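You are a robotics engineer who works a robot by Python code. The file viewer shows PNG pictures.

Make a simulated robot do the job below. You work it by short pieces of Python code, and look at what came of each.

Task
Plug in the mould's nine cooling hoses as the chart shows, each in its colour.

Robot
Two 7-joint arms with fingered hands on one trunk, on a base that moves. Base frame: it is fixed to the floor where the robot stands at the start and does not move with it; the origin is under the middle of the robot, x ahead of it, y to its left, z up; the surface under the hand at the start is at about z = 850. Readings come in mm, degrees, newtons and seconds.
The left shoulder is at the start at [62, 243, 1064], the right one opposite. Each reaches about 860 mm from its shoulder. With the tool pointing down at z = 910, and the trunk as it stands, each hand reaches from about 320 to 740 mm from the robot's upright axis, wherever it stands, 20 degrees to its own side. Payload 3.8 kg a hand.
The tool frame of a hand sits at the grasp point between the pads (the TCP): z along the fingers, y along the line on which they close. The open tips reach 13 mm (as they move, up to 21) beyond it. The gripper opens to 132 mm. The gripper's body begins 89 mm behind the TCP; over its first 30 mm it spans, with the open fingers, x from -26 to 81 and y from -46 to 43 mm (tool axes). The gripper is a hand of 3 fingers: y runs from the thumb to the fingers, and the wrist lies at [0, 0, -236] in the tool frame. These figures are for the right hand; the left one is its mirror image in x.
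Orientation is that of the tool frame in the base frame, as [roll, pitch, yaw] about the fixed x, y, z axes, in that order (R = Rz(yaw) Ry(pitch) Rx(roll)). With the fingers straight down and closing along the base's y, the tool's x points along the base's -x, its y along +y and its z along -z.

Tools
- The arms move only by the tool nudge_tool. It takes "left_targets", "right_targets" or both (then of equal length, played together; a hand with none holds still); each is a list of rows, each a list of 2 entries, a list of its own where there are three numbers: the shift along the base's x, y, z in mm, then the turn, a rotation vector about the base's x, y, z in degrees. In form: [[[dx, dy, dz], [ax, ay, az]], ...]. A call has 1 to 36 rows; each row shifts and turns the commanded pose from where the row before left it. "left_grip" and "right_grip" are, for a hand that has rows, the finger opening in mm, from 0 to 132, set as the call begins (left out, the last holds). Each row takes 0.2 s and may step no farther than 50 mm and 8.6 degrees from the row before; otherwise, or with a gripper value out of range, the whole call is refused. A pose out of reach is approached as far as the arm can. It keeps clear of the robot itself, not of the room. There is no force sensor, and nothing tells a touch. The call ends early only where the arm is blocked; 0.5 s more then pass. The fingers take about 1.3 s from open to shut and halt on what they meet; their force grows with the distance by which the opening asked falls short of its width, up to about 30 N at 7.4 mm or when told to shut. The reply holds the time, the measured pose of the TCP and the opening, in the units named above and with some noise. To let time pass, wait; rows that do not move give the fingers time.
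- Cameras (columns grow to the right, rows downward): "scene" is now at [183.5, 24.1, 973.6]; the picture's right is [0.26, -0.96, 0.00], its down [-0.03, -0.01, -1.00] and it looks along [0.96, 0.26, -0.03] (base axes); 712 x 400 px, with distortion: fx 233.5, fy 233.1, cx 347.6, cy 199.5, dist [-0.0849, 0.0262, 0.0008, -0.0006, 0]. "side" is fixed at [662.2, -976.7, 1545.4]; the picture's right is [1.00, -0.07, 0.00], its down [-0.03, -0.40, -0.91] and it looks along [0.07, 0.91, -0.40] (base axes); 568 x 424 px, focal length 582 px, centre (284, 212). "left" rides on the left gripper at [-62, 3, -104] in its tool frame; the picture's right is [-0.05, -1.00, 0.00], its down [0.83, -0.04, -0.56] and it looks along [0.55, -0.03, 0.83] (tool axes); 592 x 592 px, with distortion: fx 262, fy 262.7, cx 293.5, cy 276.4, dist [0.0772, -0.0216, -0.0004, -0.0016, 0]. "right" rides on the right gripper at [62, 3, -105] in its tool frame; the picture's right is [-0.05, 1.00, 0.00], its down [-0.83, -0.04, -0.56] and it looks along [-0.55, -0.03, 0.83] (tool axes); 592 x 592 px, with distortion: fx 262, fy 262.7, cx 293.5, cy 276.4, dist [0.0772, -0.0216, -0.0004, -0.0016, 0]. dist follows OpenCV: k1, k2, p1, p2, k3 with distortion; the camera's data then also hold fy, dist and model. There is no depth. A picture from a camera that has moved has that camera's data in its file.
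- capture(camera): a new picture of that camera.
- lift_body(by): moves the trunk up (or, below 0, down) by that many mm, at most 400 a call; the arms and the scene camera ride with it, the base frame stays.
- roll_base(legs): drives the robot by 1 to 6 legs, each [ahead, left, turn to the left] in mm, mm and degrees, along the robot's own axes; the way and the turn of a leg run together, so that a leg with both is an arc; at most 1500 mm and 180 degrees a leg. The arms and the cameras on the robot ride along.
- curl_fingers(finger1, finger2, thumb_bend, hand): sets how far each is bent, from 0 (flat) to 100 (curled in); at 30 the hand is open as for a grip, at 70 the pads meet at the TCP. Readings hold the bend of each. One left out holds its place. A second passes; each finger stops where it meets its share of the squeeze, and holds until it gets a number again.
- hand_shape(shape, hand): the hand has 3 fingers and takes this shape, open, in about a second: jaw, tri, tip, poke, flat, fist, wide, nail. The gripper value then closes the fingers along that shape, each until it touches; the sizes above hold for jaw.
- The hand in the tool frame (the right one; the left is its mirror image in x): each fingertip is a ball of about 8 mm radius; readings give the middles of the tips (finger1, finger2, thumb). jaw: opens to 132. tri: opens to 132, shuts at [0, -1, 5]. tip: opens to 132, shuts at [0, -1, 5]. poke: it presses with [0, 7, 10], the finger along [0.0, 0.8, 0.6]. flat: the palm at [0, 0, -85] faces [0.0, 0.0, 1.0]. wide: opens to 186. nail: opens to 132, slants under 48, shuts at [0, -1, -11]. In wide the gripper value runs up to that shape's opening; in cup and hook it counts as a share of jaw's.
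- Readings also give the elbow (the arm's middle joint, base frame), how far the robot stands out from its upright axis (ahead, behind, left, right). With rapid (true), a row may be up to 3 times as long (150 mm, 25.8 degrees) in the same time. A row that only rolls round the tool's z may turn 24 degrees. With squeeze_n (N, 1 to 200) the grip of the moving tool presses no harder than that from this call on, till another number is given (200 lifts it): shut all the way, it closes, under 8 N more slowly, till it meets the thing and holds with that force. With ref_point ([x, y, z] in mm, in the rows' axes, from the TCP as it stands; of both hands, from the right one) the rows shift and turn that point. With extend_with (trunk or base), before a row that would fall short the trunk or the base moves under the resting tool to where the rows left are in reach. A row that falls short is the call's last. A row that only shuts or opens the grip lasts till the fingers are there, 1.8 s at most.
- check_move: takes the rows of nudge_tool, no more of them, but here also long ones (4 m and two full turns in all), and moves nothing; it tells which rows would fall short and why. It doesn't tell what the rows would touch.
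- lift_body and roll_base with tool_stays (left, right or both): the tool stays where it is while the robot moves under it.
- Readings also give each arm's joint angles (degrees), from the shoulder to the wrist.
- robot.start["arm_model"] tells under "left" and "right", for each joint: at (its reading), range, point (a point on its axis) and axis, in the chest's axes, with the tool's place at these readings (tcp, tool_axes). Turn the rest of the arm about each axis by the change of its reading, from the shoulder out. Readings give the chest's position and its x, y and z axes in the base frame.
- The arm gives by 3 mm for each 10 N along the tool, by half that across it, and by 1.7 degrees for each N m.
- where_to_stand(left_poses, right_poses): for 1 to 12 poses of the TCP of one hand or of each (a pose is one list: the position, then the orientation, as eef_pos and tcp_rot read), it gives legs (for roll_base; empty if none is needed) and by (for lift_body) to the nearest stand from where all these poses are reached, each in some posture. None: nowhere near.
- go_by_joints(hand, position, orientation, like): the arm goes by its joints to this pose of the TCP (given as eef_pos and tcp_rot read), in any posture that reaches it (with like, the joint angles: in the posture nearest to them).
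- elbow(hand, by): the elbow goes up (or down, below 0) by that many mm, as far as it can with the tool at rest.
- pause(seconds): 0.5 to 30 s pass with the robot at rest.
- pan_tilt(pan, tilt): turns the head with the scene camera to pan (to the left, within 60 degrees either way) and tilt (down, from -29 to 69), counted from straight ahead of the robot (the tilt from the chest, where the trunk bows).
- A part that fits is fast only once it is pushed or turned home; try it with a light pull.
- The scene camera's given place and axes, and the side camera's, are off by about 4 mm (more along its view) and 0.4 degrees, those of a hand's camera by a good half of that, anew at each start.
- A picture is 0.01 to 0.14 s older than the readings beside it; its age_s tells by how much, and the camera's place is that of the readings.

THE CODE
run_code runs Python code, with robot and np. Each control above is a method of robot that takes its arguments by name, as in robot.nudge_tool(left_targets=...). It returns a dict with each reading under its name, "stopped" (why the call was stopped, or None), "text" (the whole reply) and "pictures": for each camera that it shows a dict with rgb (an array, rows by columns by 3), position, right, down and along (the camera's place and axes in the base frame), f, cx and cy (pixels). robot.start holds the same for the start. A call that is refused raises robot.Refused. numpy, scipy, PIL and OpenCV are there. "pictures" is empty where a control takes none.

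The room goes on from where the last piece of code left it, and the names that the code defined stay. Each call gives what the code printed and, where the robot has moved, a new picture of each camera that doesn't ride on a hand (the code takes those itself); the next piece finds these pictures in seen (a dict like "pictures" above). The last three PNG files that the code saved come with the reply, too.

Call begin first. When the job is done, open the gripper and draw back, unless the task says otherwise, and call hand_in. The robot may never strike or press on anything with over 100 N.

Request:
begin()

```text
The code runs in /workdir/runs/start0.
time_s: 0.0
left_eef_pos: [349.6, 266.3, 987.7]
left_tcp_rot: [180.0, -0.1, -179.9]
left_opening: 131.9
left_shape: jaw
left_bend: [30.0, 30.0, 30.0]
left_fingertips: [[-11.8, 74.3, 5.4], [12.3, 74.4, 4.0], [-0.6, -75.6, 3.7]]
left_joint angles: [7.9, 124.8, 40.0, 127.1, -54.8, 83.3, -35.1]
left_elbow: [159.6, 494.9, 1239.7]
right_eef_pos: [440.4, 7.1, 987.3]
right_tcp_rot: [180.0, 0.0, 179.9]
right_opening: 131.7
right_shape: jaw
right_bend: [30.0, 30.0, 30.0]
right_fingertips: [[12.1, 73.6, 5.1], [-12.8, 74.6, 5.3], [-0.5, -74.5, 3.8]]
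right_joint angles: [116.6, 36.8, -53.7, 98.8, 97.6, -110.5, -0.4]
right_elbow: [409.1, -269.9, 1117.4]
trunk travel left (down, up): [-375.0, 107.0]
robot x, y, heading: [-2.0, 1.4, -0.2]
stands out: [492.0, 280.0, 572.0, 332.0]
chest position: [41.6, 0.4, 1074.2]
chest axes: [[0.8929, 0.0, -0.4503], [0.0, 1.0, 0.0], [0.4503, 0.0, 0.8929]]
head pan, tilt: [15.2, 1.6]
at 0 s; pictures: scene, side
```

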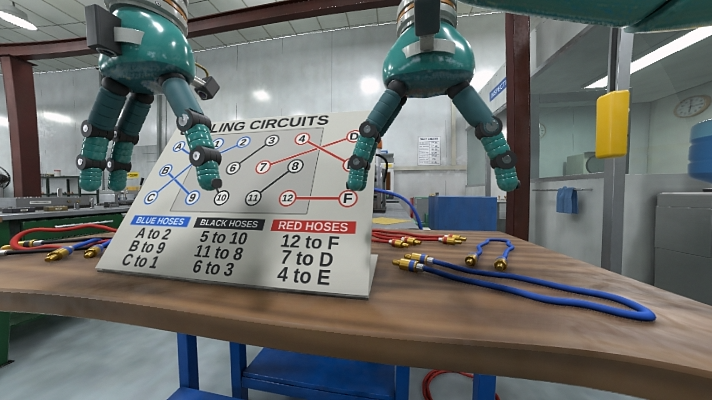

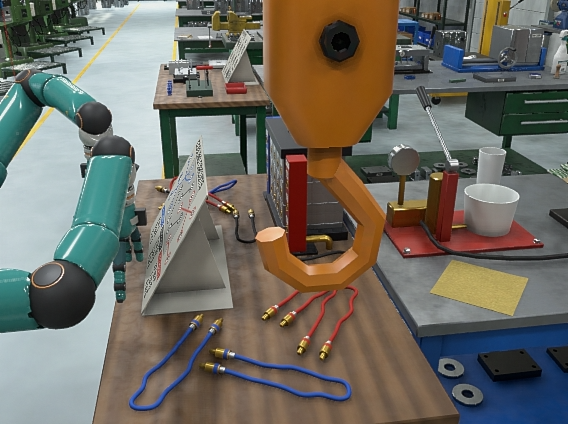

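```python
import numpy as np, cv2
from PIL import Image
print(robot.start.keys())
print(robot.start['text'])
print(robot.start['arm_model'])
for k,p in robot.start['pictures'].items():
    print(k,{a:b for a,b in p.items() if a!='rgb'})
def save(p,name,scale=1,crop=None):
    im=p['rgb'] if isinstance(p,dict) else p
    if crop is not None:
        x0,y0,x1,y1=crop; im=im[y0:y1,x0:x1]
    if scale!=1: im=cv2.resize(im,None,fx=scale,fy=scale,interpolation=cv2.INTER_CUBIC)
    Image.fromarray(im).save(name)
r=robot.capture(camera='left'); print(r.keys()); pl=r['pictures']['left']; save(pl,'l.png',1.5)
r=robot.capture(camera='right'); pr=r['pictures']['right']; save(pr,'r.png',1.5)
print({a:b for a,b in pr.items() if a!='rgb'})
save(robot.start['pictures']['scene'],'s.png',3,(80,90,420,310))
```

```text
dict_keys(['stopped', 'text', 'time_s', 'left_eef_pos', 'left_tcp_rot', 'left_opening', 'left_shape', 'left_bend', 'left_fingertips', 'left_joint angles', 'left_elbow', 'right_eef_pos', 'right_tcp_rot', 'right_opening', 'right_shape', 'right_bend', 'right_fingertips', 'right_joint angles', 'right_elbow', 'trunk travel left (down, up)', 'robot x, y, heading', 'stands out', 'chest position', 'chest axes', 'head pan, tilt', 'pictures', 'arm_model'])
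time_s: 0.0
left_eef_pos: [349.6, 266.3, 987.7]
left_tcp_rot: [180.0, -0.1, -179.9]
left_opening: 131.9
left_shape: jaw
left_bend: [30.0, 30.0, 30.0]
left_fingertips: [[-11.8, 74.3, 5.4], [12.3, 74.4, 4.0], [-0.6, -75.6, 3.7]]
left_joint angles: [7.9, 124.8, 40.0, 127.1, -54.8, 83.3, -35.1]
left_elbow: [159.6, 494.9, 1239.7]
right_eef_pos: [440.4, 7.1, 987.3]
right_tcp_rot: [180.0, 0.0, 179.9]
right_opening: 131.7
right_shape: jaw
right_bend: [30.0, 30.0, 30.0]
right_fingertips: [[12.1, 73.6, 5.1], [-12.8, 74.6, 5.3], [-0.5, -74.5, 3.8]]
right_joint angles: [116.6, 36.8, -53.7, 98.8, 97.6, -110.5, -0.4]
right_elbow: [409.1, -269.9, 1117.4]
trunk travel left (down, up): [-375.0, 107.0]
robot x, y, heading: [-2.0, 1.4, -0.2]
stands out: [492.0, 280.0, 572.0, 332.0]
chest position: [41.6, 0.4, 1074.2]
chest axes: [[0.8929, 0.0, -0.4503], [0.0, 1.0, 0.0], [0.4503, 0.0, 0.8929]]
head pan, tilt: [15.2, 1.6]
{'left': {'at': [7.9, 124.84, 40.01, 127.1, -54.83, 83.31, -35.15], 'range': [[-66.0, 170.0], [-23.0, 147.0], [-147.0, 147.0], [2.0, 144.0], [-164.0, 164.0], [-115.0, 115.0], [-172.0, 172.0]], 'point': [[20.0, 173.9, 0.0], [22.8, 242.9, 0.2], [18.8, 322.3, 55.2], [29.3, 496.0, 201.9], [94.0, 431.0, 241.1], [208.0, 266.7, 272.2], [232.7, 266.7, 223.1]], 'axis': [[0.0, -0.9553, -0.2955], [0.9905, -0.0406, 0.1312], [0.0416, -0.8216, -0.5685], [0.7371, 0.4094, -0.5377], [-0.5631, 0.8119, -0.1537], [0.73, 0.576, 0.3679], [-0.4502, 0.0002, 0.8929]], 'slides': [False, False, False, False, False, False, False], 'tcp': [314.4, 266.6, 61.1], 'tool_axes': [[-0.8929, -0.0003, -0.4502], [-0.0002, 1.0, -0.0003], [0.4502, -0.0002, -0.8929]]}, 'right': {'at': [116.65, 36.81, -53.66, 98.77, 97.63, -110.51, -0.42], 'range': [[-66.0, 170.0], [-23.0, 147.0], [-147.0, 147.0], [2.0, 144.0], [-164.0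, 164.0], [-115.0, 115.0], [-172.0, 172.0]], 'point': [[20.0, -173.9, 0.0], [38.2, -234.2, 28.2], [119.7, -253.1, 76.9], [308.9, -270.2, 202.1], [319.0, -182.6, 248.7], [288.2, 6.9, 312.7], [313.0, 6.9, 263.6]], 'axis': [[0.0, -0.9553, 0.2955], [0.4485, -0.2641, -0.8539], [0.8419, -0.1959, 0.5028], [-0.5391, -0.3468, 0.7675], [-0.1521, 0.9364, 0.3163], [0.8926, -0.0073, 0.4507], [0.4507, 0.0005, -0.8927]], 'slides': [False, False, False, False, False, False, False], 'tcp': [394.7, 7.0, 101.7], 'tool_axes': [[-0.8927, 0.0, -0.4507], [-0.0002, 1.0, 0.0005], [0.4507, 0.0005, -0.8927]]}}
scene {'position': array([183.5,  24.1, 973.6]), 'right': array([ 0.2622, -0.965 ,  0.    ]), 'down': array([-0.0273, -0.0074, -0.9996]), 'along': array([ 0.9646,  0.2621, -0.0283]), 'f': 233.5, 'cx': 347.6, 'cy': 199.5, 'fy': 233.1, 'dist': array([-0.0849,  0.0262,  0.0008, -0.0006,  0.    ]), 'model': 'radial', 'age_s': 0.121}
right {'position': array([ 379. ,   10.8, 1091.9]), 'right': array([0.052 , 0.9986, 0.0013]), 'down': array([ 0.8301, -0.0441,  0.5559]), 'along': array([ 0.5551, -0.0278, -0.8313]), 'f': 262.0, 'cx': 293.5, 'cy': 276.4, 'fy': 262.7, 'dist': array([ 0.0772, -0.0216, -0.0004, -0.0016,  0.    ]), 'model': 'radial', 'age_s': 0.099}
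left {'position': array([ 412. ,  270.1, 1091. ]), 'right': array([ 5.410e-02, -9.985e-01,  6.000e-04]), 'down': array([-0.8297, -0.0446,  0.5565]), 'along': array([-0.5556, -0.0306, -0.8309]), 'f': 262.0, 'cx': 293.5, 'cy': 276.4, 'fy': 262.7, 'dist': array([ 0.0772, -0.0216, -0.0004, -0.0016,  0.    ]), 'model': 'radial', 'age_s': 0.104}
side {'position': array([ 662.2, -976.7, 1545.4]), 'right': array([ 0.9972, -0.0746,  0.    ]), 'down': array([-0.0301, -0.4027, -0.9148]), 'along': array([ 0.0683,  0.9123, -0.4039]), 'f': 582.5, 'cx': 284.0, 'cy': 212.0, 'age_s': 0.111}
dict_keys(['stopped', 'text', 'taken', 'pictures'])
{'position': array([ 379. ,   10.8, 1091.9]), 'right': array([0.052 , 0.9986, 0.0013]), 'down': array([ 0.8301, -0.0441,  0.5559]), 'along': array([ 0.5551, -0.0278, -0.8313]), 'f': 262.0, 'cx': 293.5, 'cy': 276.4, 'fy': 262.7, 'dist': array([ 0.0772, -0.0216, -0.0004, -0.0016,  0.    ]), 'model': 'radial', 'age_s': 0.099}
at 0 s; pictures: l.png, r.png, s.png
```

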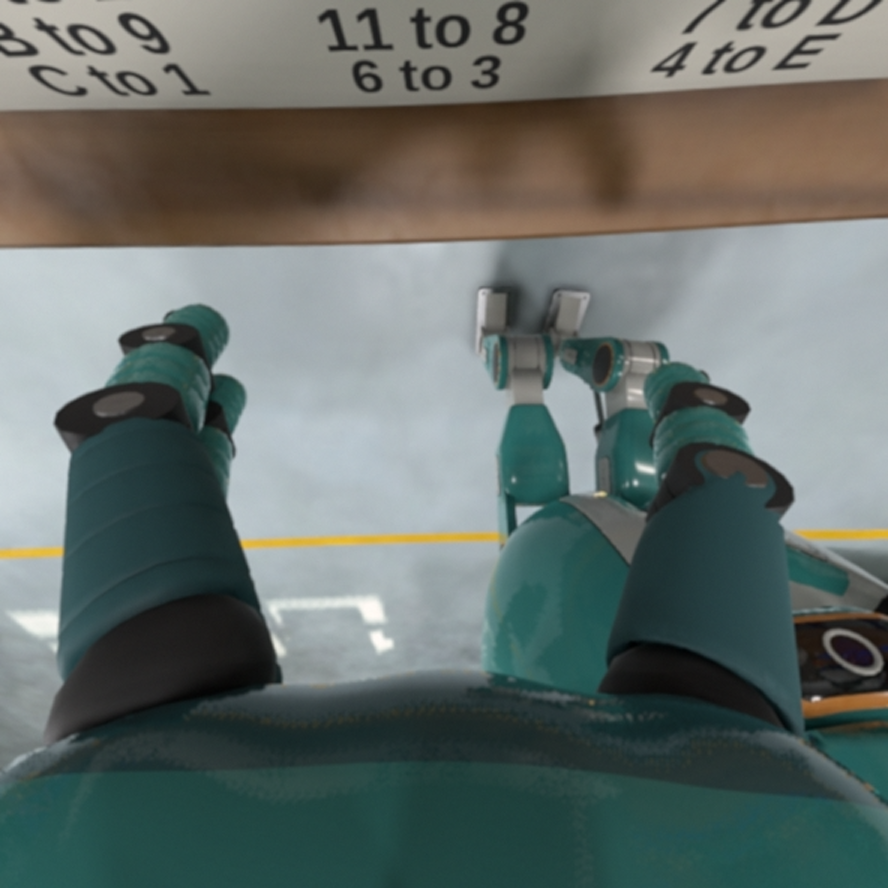

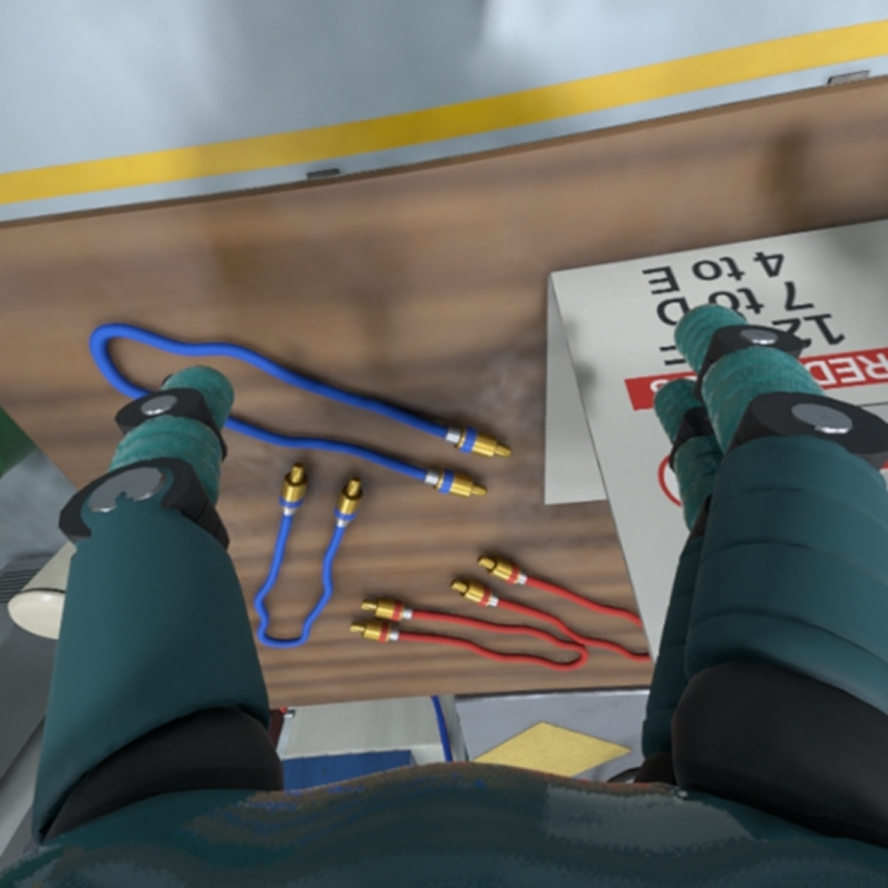

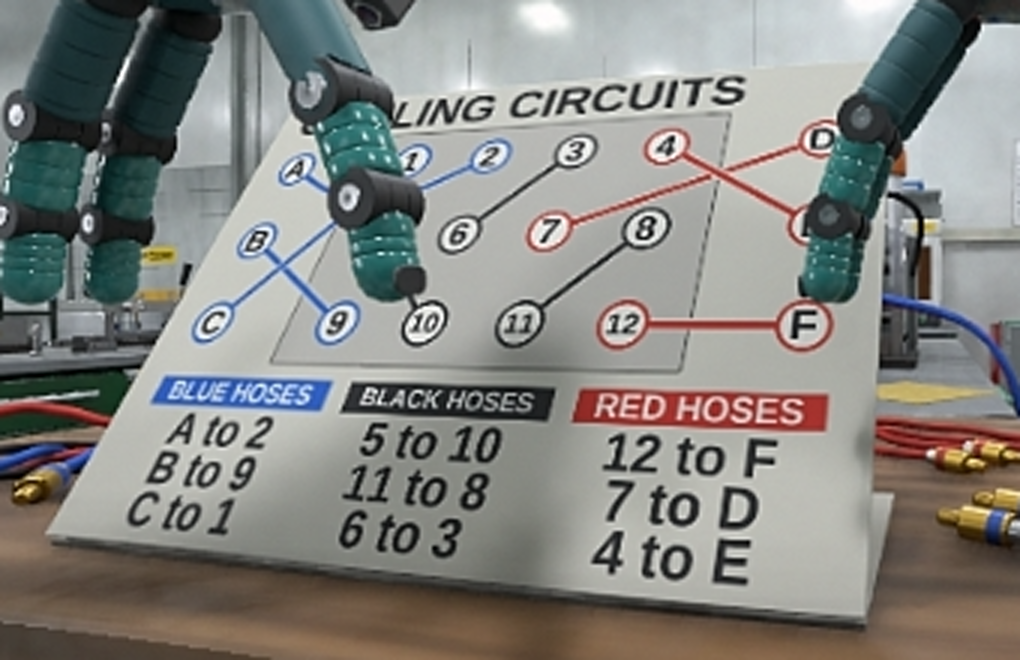

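```python
from scipy.spatial.transform import Rotation as Rot
def ray(p,u,v):
    K=np.array([[p['f'],0,p['cx']],[0,p.get('fy',p['f']),p['cy']],[0,0,1.]])
    d=np.array(p.get('dist',np.zeros(5)),float)
    xy=cv2.undistortPointsIter(np.array([[[u,v]]],float),K,d,None,None,(cv2.TERM_CRITERIA_COUNT|cv2.TERM_CRITERIA_EPS,100,1e-9))[0,0]
    w=xy[0]*p['right']+xy[1]*p['down']+p['along']
    return np.array(p['position'],float), w/np.linalg.norm(w)
def onz(p,u,v,z=850):
    o,w=ray(p,u,v); return o+w*(z-o[2])/w[2]
def onplane(p,u,v,P0,n):
    o,w=ray(p,u,v); return o+w*np.dot(np.array(P0)-o,n)/np.dot(w,n)
def proj(p,X):
    X=np.atleast_2d(np.array(X,float))-p['position']
    c=np.stack([X@p['right'],X@p['down'],X@p['along']],1)
    K=np.array([[p['f'],0,p['cx']],[0,p.get('fy',p['f']),p['cy']],[0,0,1.]])
    d=np.array(p.get('dist',np.zeros(5)),float)
    return cv2.projectPoints(c,np.zeros(3),np.zeros(3),K,d)[0][:,0,:]
def tri(obs):
    A=np.zeros((3,3));b=np.zeros(3);rs=[]
    for p,u,v in obs:
        o,w=ray(p,u,v);M=np.eye(3)-np.outer(w,w);A+=M;b+=M@o;rs.append((o,M))
    X=np.linalg.solve(A,b)
    return X,[round(float(np.linalg.norm(M@(X-o))),1) for o,M in rs]
np.set_printoptions(precision=1,suppress=True,linewidth=160)
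sd=robot.start['pictures']['side']; sc=robot.start['pictures']['scene']
save(sd,'s.png',3,(100,100,470,424))
for n,uv in dict(chartFL=(141,316),chartBR=(232,308),tabFarL=(137,180),tabFarR=(352,173),tabNearR=(458,415),tabNearL=(93,420),mouldbase=(297,255)).items():
    print(n,onz(sd,*uv))
print(onz(sc,369,297),onz(sc,97,269),onz(pr,552/1.5,272/1.5),onz(pr,545/1.5,503/1.5))
```

```text
chartFL [439.2  76.1 850. ]
chartBR [630.   92.2 850. ]
tabFarL [304.9 897.7 850. ]
tabFarR [1041.2  911.8  850. ]
tabNearR [1004.4 -255.3  850. ]
tabNearL [ 405.7 -221.9  850. ]
mouldbase [792.5 322.7 850. ]
[450.5  70.3 850. ] [417.4 512.4 850. ] [443.3  73.8 850. ] [636.8  88.3 850. ]
at 0 s; pictures: s.png
```

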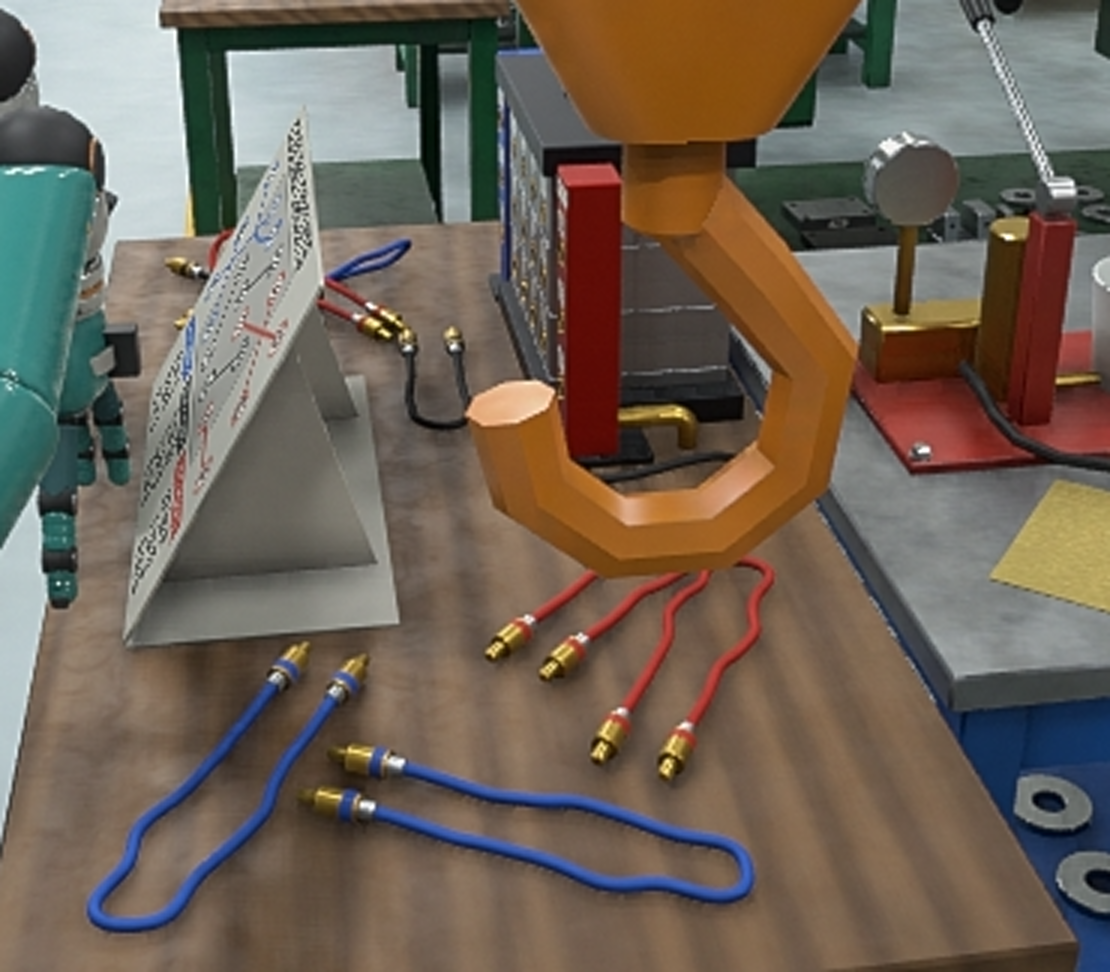

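```python
ims=[]
for pan,tilt in [(-50,-15),(55,0),(10,-25)]:
    r=robot.pan_tilt(pan=pan,tilt=tilt)
    p=robot.capture(camera='scene')['pictures']['scene']; ims.append(p)
    print(p['position'],p['along'],r['head pan, tilt'])
    save(p,f'p{len(ims)}.png',1.5)
look0=ims
```

```text
[158.4 -65.5 976.3] [ 0.7 -0.7  0. ] [-45.8, 0.0]
[158.4  65.3 976.3] [0.7 0.7 0. ] [45.8, 0.0]
[184.7  15.7 976.3] [1.  0.2 0. ] [10.0, 0.0]
at 5 s; pictures: scene, side, p1.png, p2.png, p3.png
```

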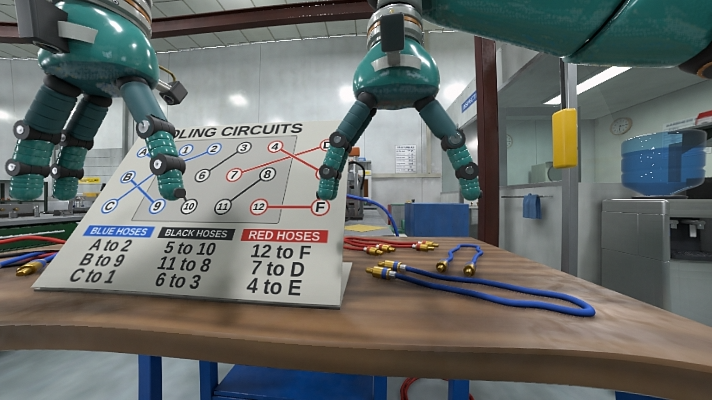

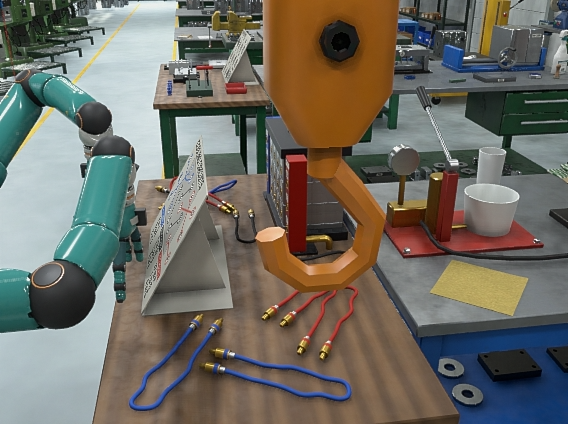

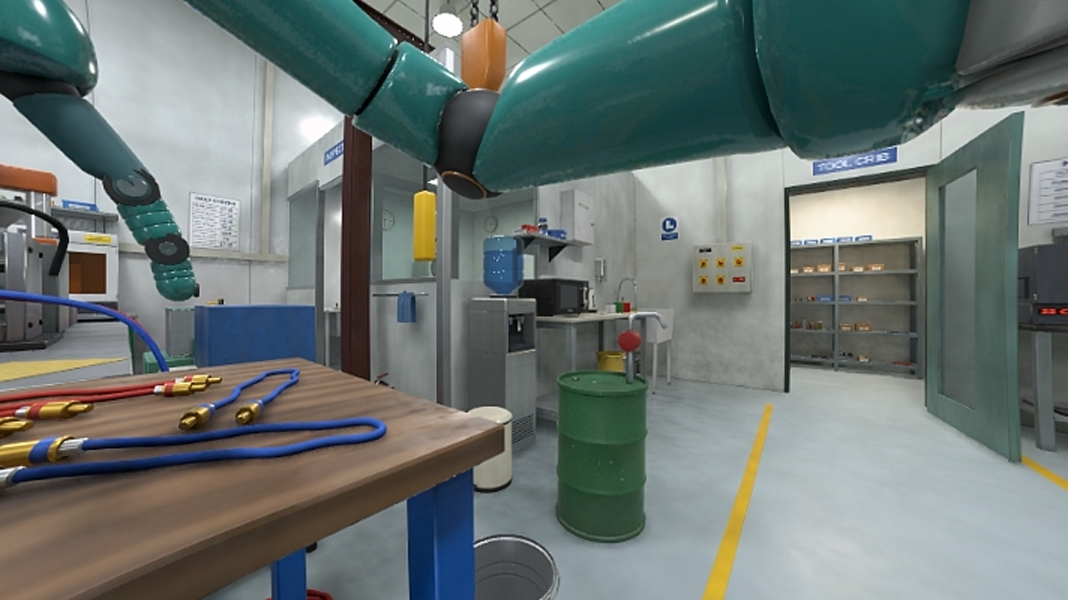

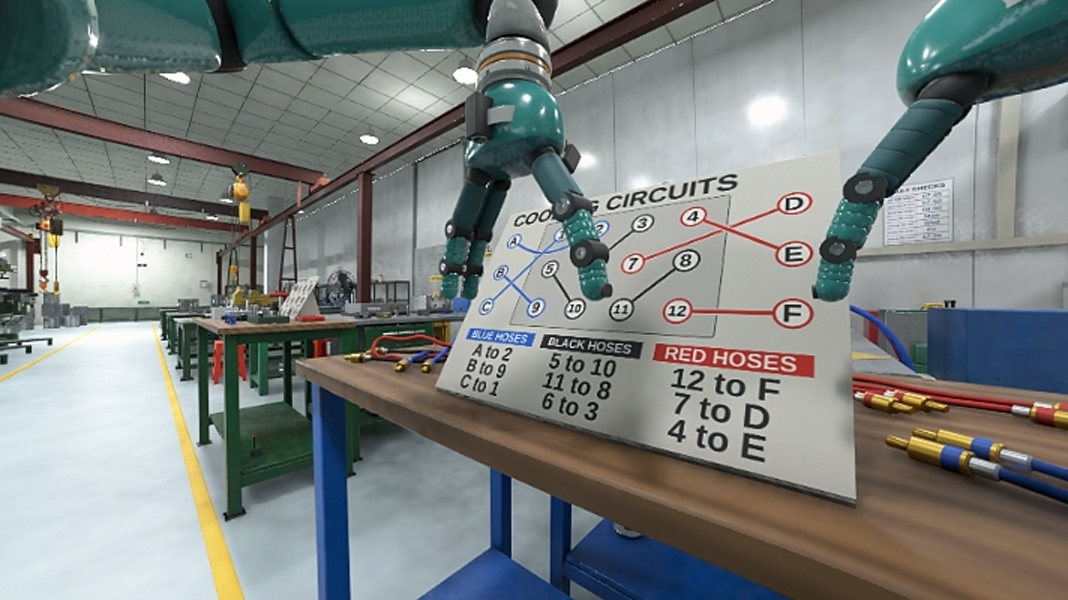

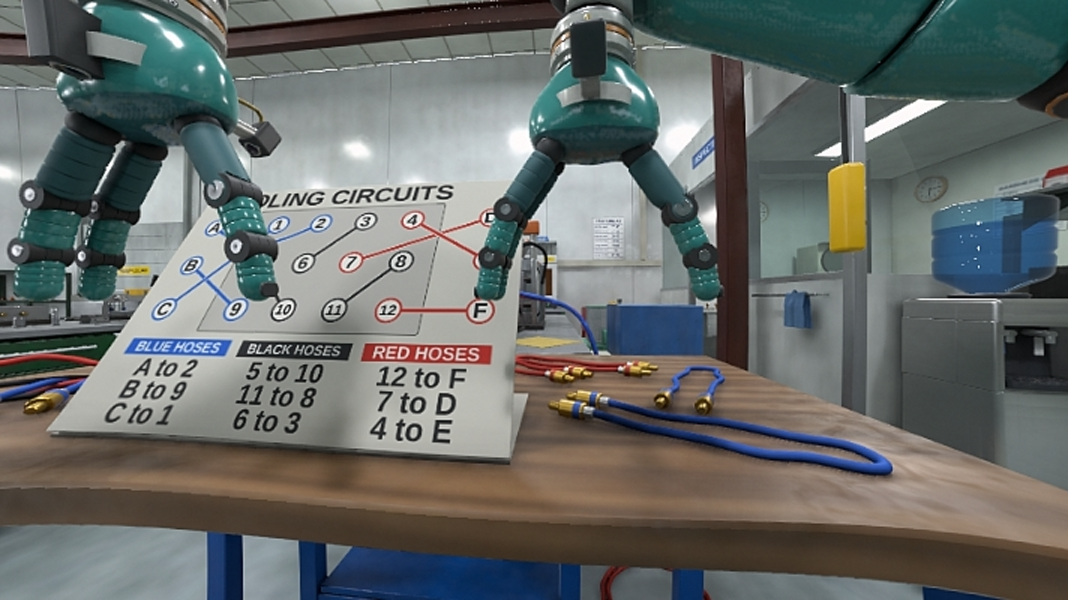

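```python
print('chart top right',tri([(look0[1],840/1.5,150/1.5),(sd,100+322/3,100+285/3),(look0[2],522/1.5,181/1.5)]))
print('chart top left',tri([(look0[1],510/1.5,197/1.5),(sd,100+304/3,100+108/3)]))
print('hook block',tri([(look0[0],483/1.5,55/1.5),(sd,330,60)]))
r=robot.lift_body(by=107); print(r['text'])
r=robot.pan_tilt(pan=20,tilt=10); print(r['head pan, tilt'])
```

```text
chart top right (array([ 591.2,   81.6, 1117.9]), [4.7, 0.7, 4.7])
chart top left (array([ 550.2,  483.2, 1132.4]), [15.0, 15.0])
hook block (array([ 722.4, -523.7, 1484.1]), [15.2, 15.2])
time_s: 7.1
left_eef_pos: [350.7, 266.4, 1091.9]
left_tcp_rot: [-180.0, -0.2, 180.0]
left_opening: 131.9
left_shape: jaw
left_bend: [30.0, 30.0, 30.0]
left_fingertips: [[-11.8, 74.3, 5.4], [12.3, 74.4, 4.0], [-0.6, -75.6, 3.7]]
left_joint angles: [-17.1, 145.3, 30.6, 115.0, -43.8, 66.5, -53.1]
left_elbow: [112.1, 418.6, 1428.4]
right_eef_pos: [440.9, 6.9, 1090.8]
right_tcp_rot: [-180.0, -0.2, 179.9]
right_opening: 131.7
right_shape: jaw
right_bend: [30.0, 30.0, 30.0]
right_fingertips: [[12.1, 73.6, 5.1], [-12.8, 74.6, 5.3], [-0.5, -74.5, 3.8]]
right_joint angles: [94.8, 26.9, -50.0, 84.6, 88.4, -112.7, -13.4]
right_elbow: [346.6, -252.9, 1216.1]
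trunk travel left (down, up): [-482.0, 0.0]
robot x, y, heading: [-1.9, 1.4, -0.2]
stands out: [486.0, 280.0, 496.0, 323.0]
chest position: [-17.3, -0.3, 1183.8]
chest axes: [[0.9925, -0.0001, -0.1222], [0.0001, 1.0, -0.0001], [0.1222, 0.0, 0.9925]]
head pan, tilt: [9.9, 0.0]
[20.1, 9.9]
at 8 s; pictures: scene, side
```

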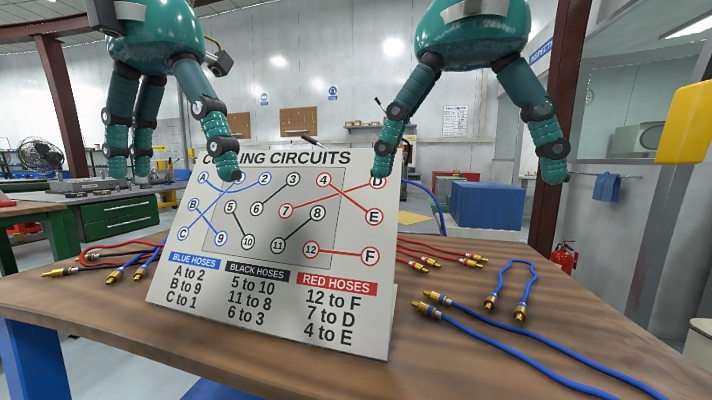

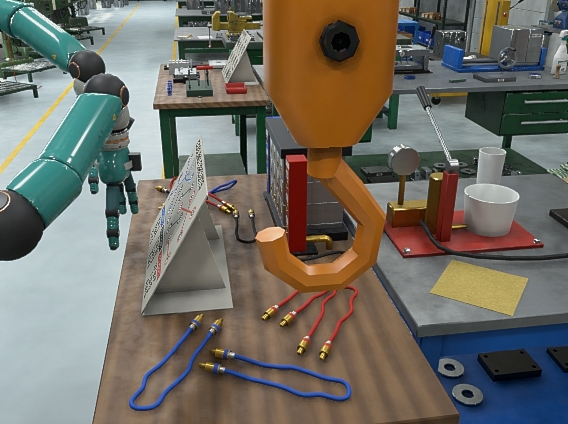

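```python
S={}
def upd(r):
    global S
    if 'left_eef_pos' in r: S=r
    if r.get('stopped'): print('STOPPED:',r['stopped'])
    return r
upd(r)
def pose(h): return np.array(S[h+'_eef_pos'],float), Rot.from_euler('xyz',S[h+'_tcp_rot'],degrees=True).as_matrix()
def eul(R): return [float(a) for a in Rot.from_matrix(R).as_euler('xyz',degrees=True)]
def mkrows(p0,R0,p1,R1,step=40,astep=8,n=None):
    d=np.array(p1,float)-p0; rv=Rot.from_matrix(R1@R0.T).as_rotvec(degrees=True)
    if n is None: n=int(max(1,np.ceil(np.linalg.norm(d)/step),np.ceil(np.linalg.norm(rv)/astep)))
    return [[[float(a) for a in d/n],[float(a) for a in rv/n]] for _ in range(n)]
def st(h):
    p,R=pose(h); print(h,'t',S['time_s'],p,np.array(S[h+'_tcp_rot']),'open',S[h+'_opening'],'J',np.array(S[h+'_joint angles']),'elb',np.array(S[h+'_elbow']))
def run(h,rows,grip=None,**kw):
    r=None
    for i in range(0,len(rows),36):
        a={h+'_targets':rows[i:i+36]}
        if grip is not None: a[h+'_grip']=grip
        r=upd(robot.nudge_tool(**a,**kw))
        if r.get('stopped'): break
    return r
def goto(h,p1=None,R1=None,grip=None,step=40,astep=8,**kw):
    p0,R0=pose(h)
    if p1 is None: p1=p0
    if R1 is None: R1=R0
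    return run(h,mkrows(p0,R0,p1,R1,step,astep),grip,**kw)
def chk(h,p1=None,R1=None):
    p0,R0=pose(h)
    if p1 is None: p1=p0
    if R1 is None: R1=R0
    return robot.check_move(**{h+'_targets':mkrows(p0,R0,p1,R1,100,20)})
def cap(c): return robot.capture(camera=c)['pictures'][c]
def Rz(a): return Rot.from_euler('z',a,degrees=True).as_matrix()
def Ry(a): return Rot.from_euler('y',a,degrees=True).as_matrix()
def Rx(a): return Rot.from_euler('x',a,degrees=True).as_matrix()
Rdown=np.diag([-1.,1,-1])
print(chk('right',[480,60,1260],Ry(-15)@Rdown))
print(chk('left',[400,480,1260],Rdown))
print(chk('left',[400,480,1260],Rz(179)@Rdown))
print(chk('left',[400,480,1260],Rz(-179)@Rdown))
```

```text
{'stopped': None, 'text': 'every row is in reach\nright fingertips at the last pose, as now bent (base frame): [[469.0, 133.0, 1253.0], [492.0, 133.0, 1259.0], [480.0, -16.0, 1257.0]]', 'every row is in reach': '', 'right fingertips at the last pose, as now bent (base frame)': [[469.0, 133.0, 1253.0], [492.0, 133.0, 1259.0], [480.0, -16.0, 1257.0]], 'pictures': {}}
{'stopped': None, 'text': 'every row is in reach\nleft fingertips at the last pose, as now bent (base frame): [[413.0, 553.0, 1255.0], [389.0, 553.0, 1255.0], [401.0, 404.0, 1256.0]]', 'every row is in reach': '', 'left fingertips at the last pose, as now bent (base frame)': [[413.0, 553.0, 1255.0], [389.0, 553.0, 1255.0], [401.0, 404.0, 1256.0]], 'pictures': {}}
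{'stopped': None, 'text': 'every row is in reach\nleft fingertips at the last pose, as now bent (base frame): [[387.0, 405.0, 1255.0], [411.0, 405.0, 1255.0], [402.0, 554.0, 1256.0]]', 'every row is in reach': '', 'left fingertips at the last pose, as now bent (base frame)': [[387.0, 405.0, 1255.0], [411.0, 405.0, 1255.0], [402.0, 554.0, 1256.0]], 'pictures': {}}
{'stopped': None, 'text': 'left hand would fall short: row 6, 7, 8, 9 (row 6: joint 1, 7 at its end (1 is at the shoulder); short by 15.0 mm and 9.0 degrees; another posture of the arm reaches the last pose; with extend_with the robot looks for a place from which the rows are in reach)\nleft fingertips at the last pose, as now bent (base frame): [[390.0, 405.0, 1255.0], [414.0, 405.0, 1255.0], [399.0, 554.0, 1256.0]]', 'left hand would fall short': 'row 6, 7, 8, 9 (row 6: joint 1, 7 at its end (1 is at the shoulder); short by 15.0 mm and 9.0 degrees; another posture of the arm reaches the last pose; with extend_with the robot looks for a place from which the rows are in reach)', 'left fingertips at the last pose, as now bent (base frame)': [[390.0, 405.0, 1255.0], [414.0, 405.0, 1255.0], [399.0, 554.0, 1256.0]], 'pictures': {}}
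at 8 s; pictures: scene, side
```

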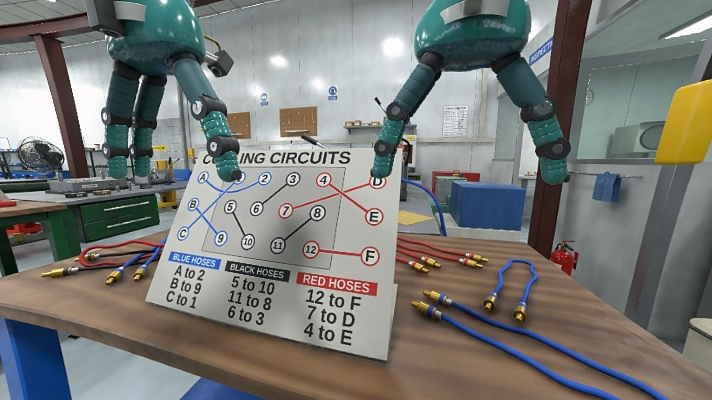

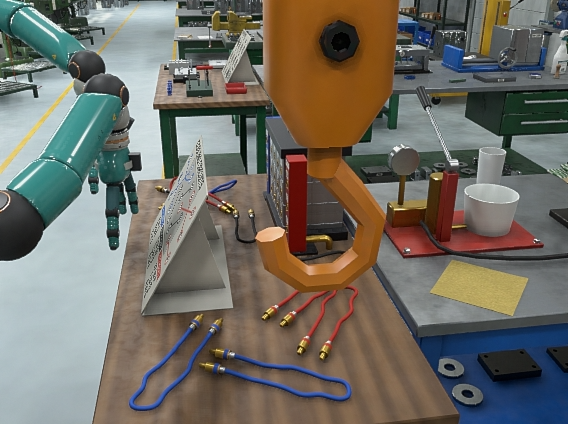

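```python
goto('left',[370,330,1220],Rdown); goto('left',[450,550,1220],Rz(179)@Rdown); st('left')
goto('right',[440,7,1220],Rdown); goto('right',[560,60,1220],Rz(30)@Rdown); st('right')
L1=cap('left');R1=cap('right'); save(L1,'l.png',2); save(R1,'r.png',2)
```

```text
left t 14.6 [ 449.4  550.4 1220.5] [179.8  -0.4  -1. ] open 131.9 J [-52.6 146.3  54.8  27.7 -55.3 107.9  68.2] elb [ 199.7  428.9 1347.5]
right t 17.4 [ 521.4   42.9 1221.2] [ 179.9   -0.1 -159.6] open 131.7 J [ 127.8    6.3  -77.3   11.2  106.9 -112.   -75.3] elb [ 281.2  -90.3 1335.1]
at 17 s; pictures: scene, side, l.png, r.png
```

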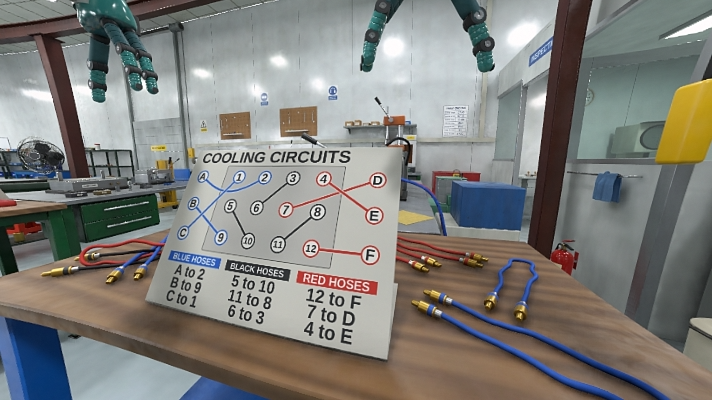

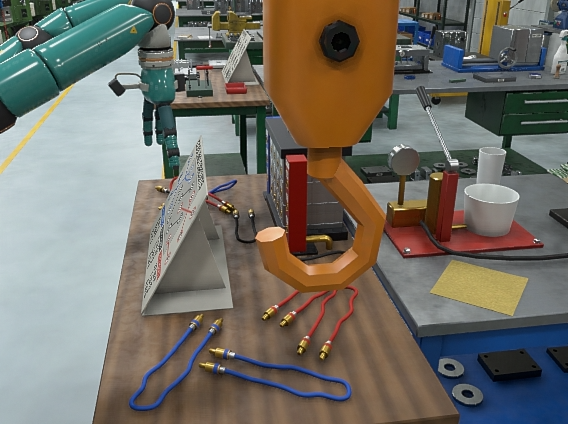

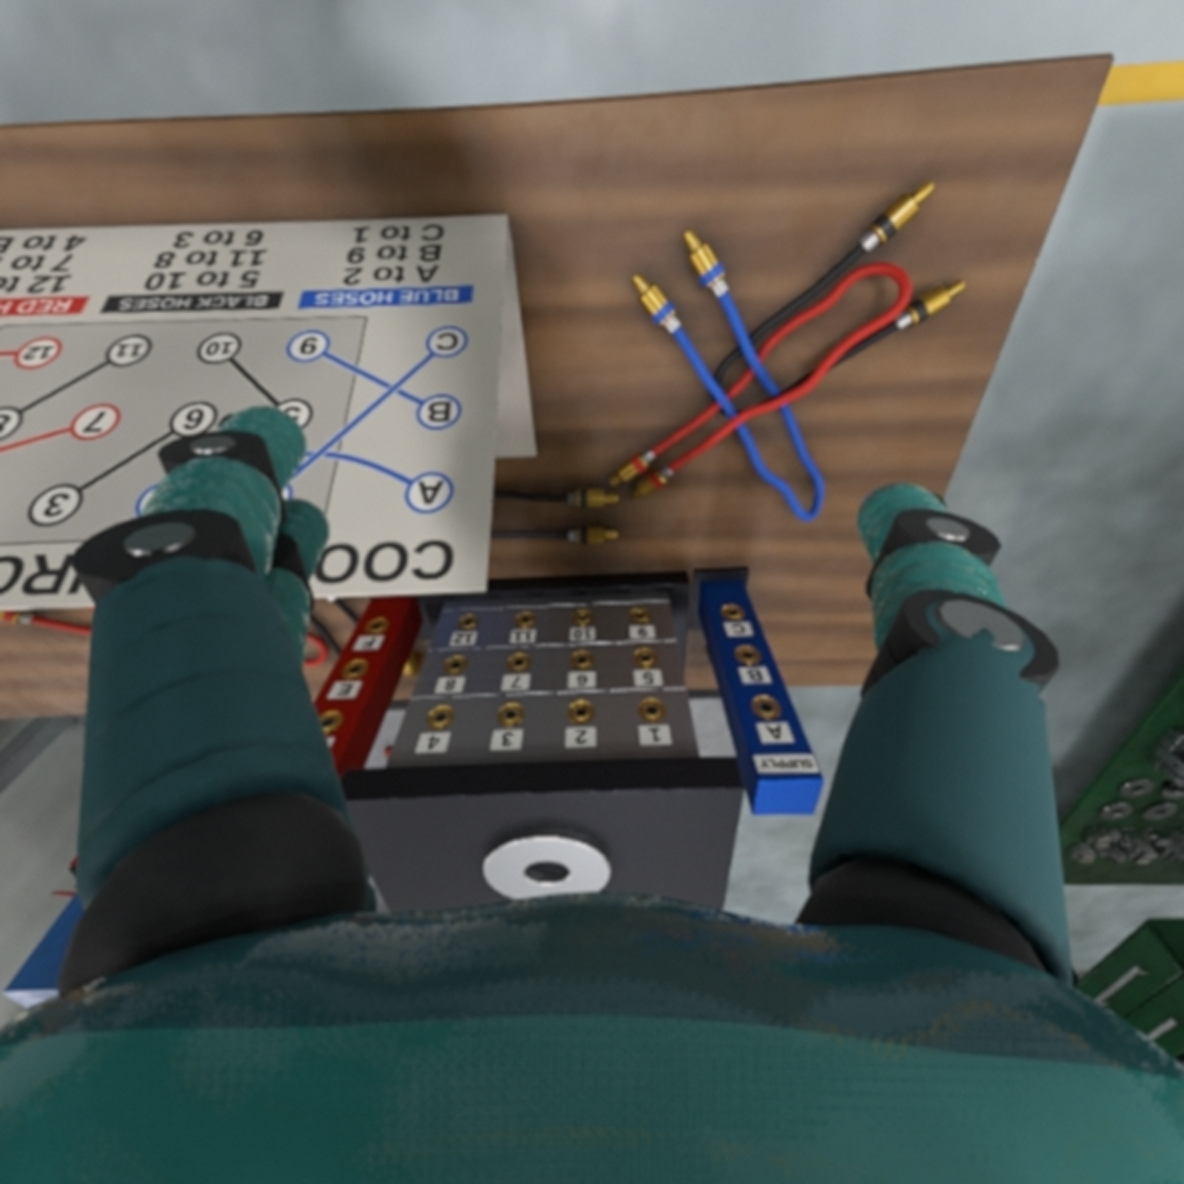

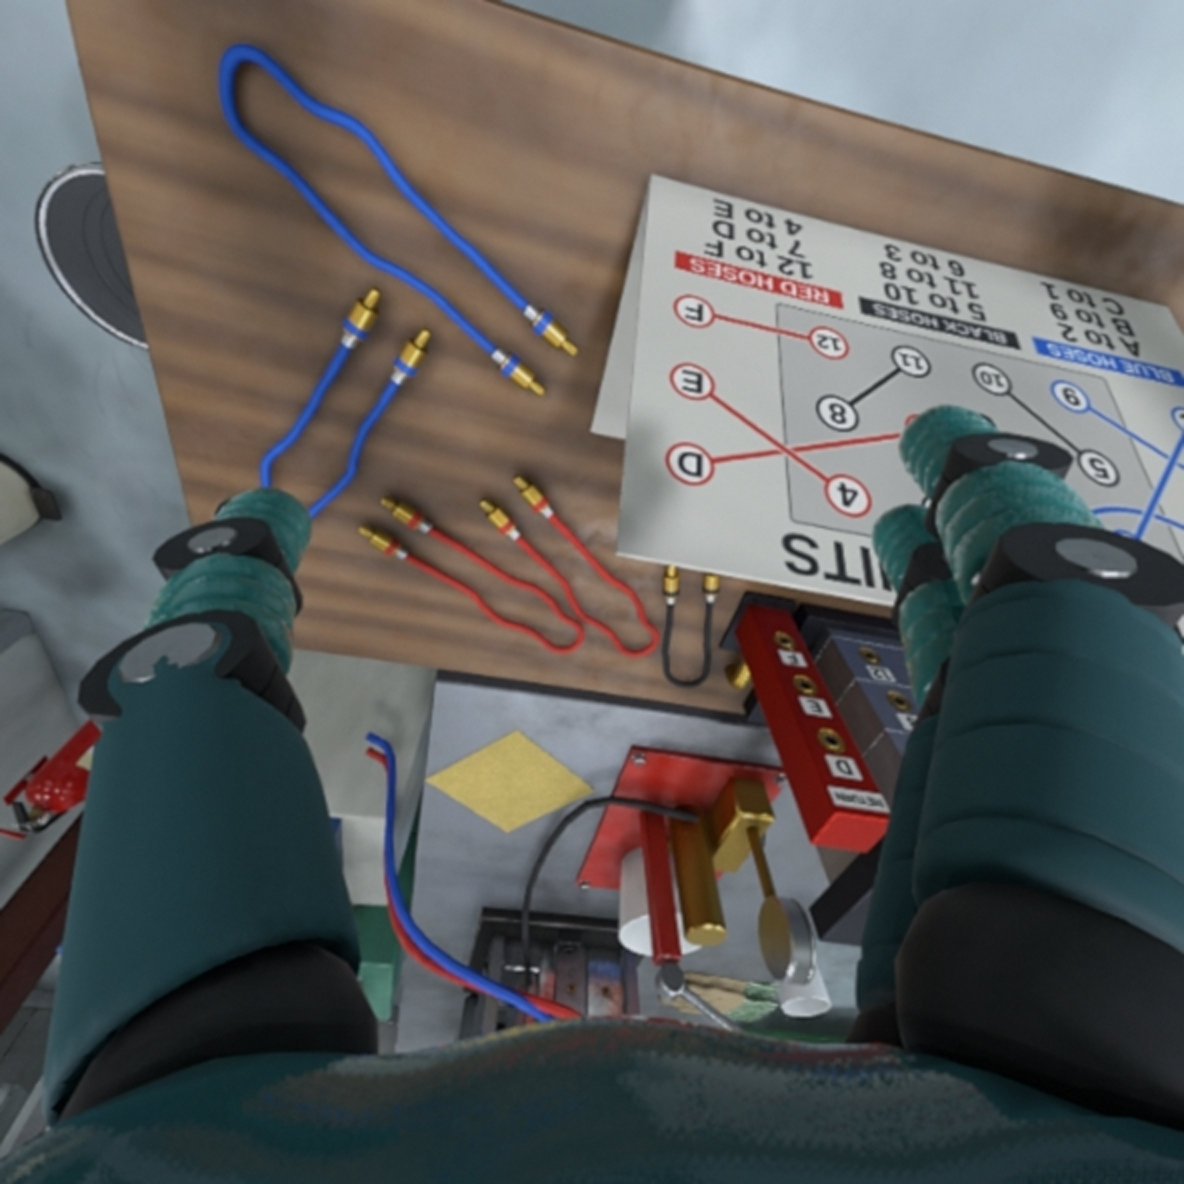

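```python
def T(*o): return tri([(p,u/2,v/2) for p,u,v in o])
print('F',T((L1,376,624),(R1,785,641)))
print('E',T((L1,355,668),(R1,805,685)))
print('D',T((L1,329,720),(R1,831,740)))
print('12',T((L1,468,621),(R1,869,656)))
print('8',T((L1,455,664),(R1,898,701)))
def P(p,pts,z=856,s=2): return np.array([onz(p,u/s,v/s,z) for u,v in pts])
def ln(a): return np.linalg.norm(np.diff(a,axis=0),axis=1).sum()
H={}
H['b1']=P(R1,[(576,354),(527,310),(460,245),(400,180),(355,125),(310,105),(265,60),(240,50),(226,80),(240,130),(300,180),(370,260),(425,290),(495,352),(542,393)])
H['b2']=P(R1,[(376,291),(348,345),(305,420),(268,460),(266,490),(275,520),(300,525),(350,475),(360,435),(396,382),(425,332)])
H['r1']=P(R1,[(360,530),(405,556),(470,592),(505,625),(535,635),(565,651),(582,635),(545,597),(500,577),(430,528),(383,501)])
H['r2']=P(R1,[(483,502),(518,538),(560,585),(583,620),(610,632),(635,654),(655,640),(640,600),(600,570),(551,517),(517,478)])
H['k1']=P(R1,[(670,562),(671,603),(666,660),(685,685),(707,665),(710,603),(712,565)])
H['b3']=P(L1,[(637,276),(676,329),(730,410),(765,470),(790,490),(810,518),(820,490),(790,420),(750,360),(721,293),(688,232)])
H['r3']=P(L1,[(612,484),(655,455),(720,405),(760,360),(785,330),(830,300),(860,272),(895,272),(905,300),(850,340),(810,385),(750,410),(670,473),(635,494)])
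H['k2']=P(L1,[(933,185),(864,247),(800,305),(750,340),(722,380),(740,405),(800,390),(835,360),(898,325),(964,285)])
H['k3']=P(L1,[(618,499),(567,498),(497,495),(497,532),(568,535),(617,535)])
for k,a in H.items(): print(k,round(ln(a)),'ends',a[0],a[1],a[-1],a[-2],'plug',np.linalg.norm(a[0]-a[1]).round(),np.linalg.norm(a[-1]-a[-2]).round())
print('table',P(L1,[(1112,55),(0,125),(860,685),(945,495)],850),P(R1,[(70,0),(500,0),(1184,205),(290,648),(750,718),(190,530)],850))
print('chart',P(L1,[(508,215),(536,456)],850),P(R1,[(652,175),(592,432)],850))
print('mould base',P(L1,[(688,573),(748,568),(694,569),(420,588)],862))
```

```text
F (array([764.7, 339.3, 914.1]), [1.7, 1.7])
E (array([766.1, 339.7, 973. ]), [1.3, 1.3])
D (array([ 766.2,  340.5, 1032.4]), [2.0, 2.0])
12 (array([757.9, 433.8, 913.2]), [1.3, 1.3])
8 (array([757.8, 433.4, 973.4]), [1.1, 1.1])
b1 585 ends [569.   50.9 856. ] [548.9   3.4 856. ] [609.4  31.5 856. ] [588.4 -14.9 856. ] plug 52.0 51.0
b2 530 ends [ 573.  -112.6  856. ] [ 621.1 -131.5  856. ] [591.  -72.7 856. ] [639.3 -91.3 856. ] plug 52.0 52.0
r1 575 ends [ 802.3 -110.6  856. ] [821.3 -63.6 856. ] [761.2 -91.8 856. ] [778.6 -43.5 856. ] plug 51.0 51.0
r2 568 ends [732.4   2.4 856. ] [763.4  45.6 856. ] [696.4  28.9 856. ] [728.6  72.  856. ] plug 53.0 54.0
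k1 394 ends [744.2 210.2 856. ] [796.7 233.  856. ] [734.3 255.2 856. ] [783.3 275.5 856. ] plug 57.0 53.0
b3 588 ends [441.1 586.3 856. ] [478.2 622.1 856. ] [411.6 622.  856. ] [451.  654.4 856. ] plug 52.0 51.0
r3 584 ends [621.6 577.7 856. ] [589.6 617.  856. ] [631.9 601.5 856. ] [607.8 633.7 856. ] plug 51.0 40.0
k2 400 ends [381.3 791.1 856. ] [418.7 756.  856. ] [443.  841.1 856. ] [471.9 801.9 856. ] plug 51.0 49.0
k3 293 ends [638.2 584.8 856. ] [638.9 533.1 856. ] [681.1 586.6 856. ] [683.  534.7 856. ] plug 52.0 52.0
table [[312.7 879.8 850. ]
 [374.1 146.5 850. ]
 [901.2 914.3 850. ]
 [626.9 908.7 850. ]] [[ 470.4 -301.8  850. ]
 [ 388.1  -52.1  850. ]
 [ 346.   446.   850. ]
 [1000.  -177.4  850. ]
 [ 953.5  413.3  850. ]
 [ 857.2 -272.2  850. ]]
chart [[406.  486.4 850. ]
 [597.4 502.3 850. ]] [[438.4  69.1 850. ]
 [632.2  85.5 850. ]]
mould base [[723.5 667.  862. ]
 [714.3 730.6 862. ]
 [717.9 672.8 862. ]
 [755.  371.3 862. ]]
at 17 s; pictures: none, as the robot has not moved
```

```python
import time
TH=4.7
def W(u,v,z): return Rz(TH)@np.array([u,v,z],float)
def U(X): return (Rz(-TH)@np.array(X,float).T).T
eu,ev,ez=Rz(TH).T
for n,uv in {'1':(651,709),'2':(581,711),'3':(511,714),'4':(440,716),'5':(644,657),'6':(582,659),'7':(519,661),'8':(455,664),'9':(640,616),'10':(583,618),'11':(526,619),'12':(468,621),'A':(766,707),'B':(747,655),'C':(731,612),'D':(329,720),'E':(355,668),'F':(376,624)}.items():
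    print(n,U(onplane(L1,uv[0]/2,uv[1]/2,W(790.5,0,0),eu)))
for k,a in H.items(): print(k,U(a[0]),U(a[1]),U(a[-1]),U(a[-2]))
AM=robot.start['arm_model']
def chest(s=None):
    s=s or S
    return np.array(s['chest position'],float),np.array(s['chest axes'],float).T
def fk_c(h,q):
    m=AM[h];R=np.eye(3);t=np.zeros(3);pts=[];axs=[]
    for i in range(7):
        a=np.array(m['axis'][i]);a=a/np.linalg.norm(a);p=np.array(m['point'][i])
        pts.append(R@p+t);axs.append(R@a)
        Ri=Rot.from_rotvec(a*np.radians(q[i]-m['at'][i])).as_matrix()
        t=R@(p-Ri@p)+t;R=R@Ri
    return R@np.array(m['tcp'])+t,R@np.array(m['tool_axes']).T,np.array(pts),np.array(axs)
def fk(h,q,ch=None):
    c,C=ch or chest()
    p,R,pts,axs=fk_c(h,q)
    return C@p+c,C@R,pts@C.T+c,axs@C.T
for h in('left','right'):
    p,R,pts,axs=fk(h,S[h+'_joint angles']);print(p,S[h+'_eef_pos'],np.array(eul(R)),S[h+'_tcp_rot']);print(pts,S[h+'_elbow'])
    print(np.linalg.norm(np.diff(pts,axis=0),axis=1))
```

```text
1 [ 790.5  549.  1031.4]
2 [ 790.5  489.8 1031.5]
3 [ 790.5  430.3 1032.2]
4 [ 790.5  370.  1031.5]
5 [790.5 548.3 971.4]
6 [790.5 489.8 971.5]
7 [790.5 430.1 971.4]
8 [790.5 369.6 972.1]
9 [790.5 549.1 913.3]
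10 [790.5 490.1 913.5]
11 [790.5 430.5 911.9]
12 [790.5 369.9 911.7]
A [ 790.5  644.2 1031.7]
B [790.5 643.5 972.3]
C [790.5 642.5 911.5]
D [ 790.5  276.3 1030.7]
E [790.5 275.7 972. ]
F [790.5 274.2 910.8]
b1 [571.3   4.1 856. ] [547.4 -41.6 856. ] [609.9 -18.5 856. ] [585.2 -63.1 856. ]
b2 [ 561.8 -159.1  856. ] [ 608.3 -181.9  856. ] [ 583.  -120.8  856. ] [ 629.7 -143.4  856. ]
r1 [ 790.6 -176.   856. ] [ 813.4 -130.7  856. ] [ 751.1 -153.8  856. ] [ 772.5 -107.2  856. ]
r2 [730.1 -57.6 856. ] [764.6 -17.1 856. ] [696.4 -28.3 856. ] [732.1  12.1 856. ]
k1 [758.9 148.5 856. ] [813.1 167.  856. ] [752.7 194.2 856. ] [803.3 210.3 856. ]
b3 [487.6 548.2 856. ] [527.5 580.9 856. ] [461.1 586.2 856. ] [503.1 615.2 856. ]
r3 [666.9 524.8 856. ] [638.1 566.7 856. ] [679.1 547.7 856. ] [657.7 581.8 856. ]
k2 [444.9 757.2 856. ] [479.3 719.1 856. ] [510.4 802.  856. ] [536.  760.6 856. ]
k3 [684.  530.5 856. ] [680.5 479.  856. ] [726.9 528.8 856. ] [724.5 477.  856. ]
[ 450.1  550.1 1220.7] [449.2, 550.3, 1221.0] [179.8  -0.4  -1. ] [179.8, -0.5, -1.0]
[[   3.1  174.  1180.2]
 [ -12.1  240.6 1190. ]
 [  43.8  301.2 1240.6]
 [ 198.1  428.8 1348.9]
 [ 269.   482.1 1394.5]
 [ 448.7  551.  1457.1]
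 [ 449.   550.7 1402.2]] [198.1, 425.1, 1346.2]
[ 69.1  96.7 227.6  99.7 202.4  55. ]
[ 522.    44.1 1221. ] [521.4, 42.9, 1221.2] [ 179.8   -0.1 -159.6] [179.9, -0.1, -159.6]
[[   3.1 -173.8 1180.2]
 [  23.  -233.1 1209.3]
 [ 103.8 -198.4 1249.7]
 [ 283.1  -90.  1338.4]
 [ 369.2  -64.3 1381.8]
 [ 522.9   43.5 1457.3]
 [ 522.7   43.6 1402.3]] [281.2, -90.3, 1335.1]
[ 69.   96.8 227.5  99.7 202.4  55. ]
at 17 s; pictures: none, as the robot has not moved
```

```python
goto('right',[420,-80,1200],Rdown); goto('right',[400,-120,1040],Rdown); st('right')
upd(robot.pan_tilt(pan=-25,tilt=0))
tiles=[];tiles2=[];tiles3=[]
for sh in ['jaw','tri','tip','nail']:
    upd(robot.hand_shape(shape=sh,hand='right'))
    run('right',[[[0,0,0],[0,0,0]]],grip=20)
    print(sh,S['right_opening'],S['right_fingertips'],S['right_bend'])
    a=cap('scene');b=cap('side');c=cap('right')
    p,_=pose('right')
    u,v=proj(a,p)[0].astype(int); tiles.append(cv2.resize(a['rgb'][max(0,v-200):v+30,u-70:u+70],(350,575),interpolation=cv2.INTER_CUBIC))
    u,v=proj(b,p)[0].astype(int); tiles2.append(cv2.resize(b['rgb'][max(0,v-165):v+20,max(u-70,0):u+42],(350,575),interpolation=cv2.INTER_CUBIC))
    tiles3.append(c['rgb'])
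save(np.hstack(tiles),'a.png');save(np.hstack(tiles2),'b.png');save(np.vstack([np.hstack(tiles3[:2]),np.hstack(tiles3[2:])]),'c.png')
```

```text
right t 20.8 [ 397.8 -121.1 1042.4] [-179.8    0.  -179.8] open 131.7 J [104.   58.8 -79.7 111.3 105.6 -85.8 -16.4] elb [ 288.9 -398.5 1295.7]
jaw 18.8 [[12.0, 13.1, 4.3], [-12.4, 12.6, 3.7], [-0.2, -13.1, 2.0]] [68.0, 68.0, 65.0]
tri 19.3 [[11.5, 13.1, 3.8], [-11.7, 13.7, 4.4], [0.1, -15.1, 2.0]] [68.0, 68.0, 64.0]
tip 20.8 [[11.7, 16.7, 5.4], [-12.1, 16.1, 5.0], [-0.4, -18.9, 4.2]] [65.0, 65.0, 63.0]
nail 19.3 [[11.6, 17.3, -11.4], [-11.3, 16.7, -10.9], [-0.1, -19.8, -12.5]] [70.0, 70.0, 53.0]
at 36 s; pictures: scene, side, a.png, b.png, c.png
```

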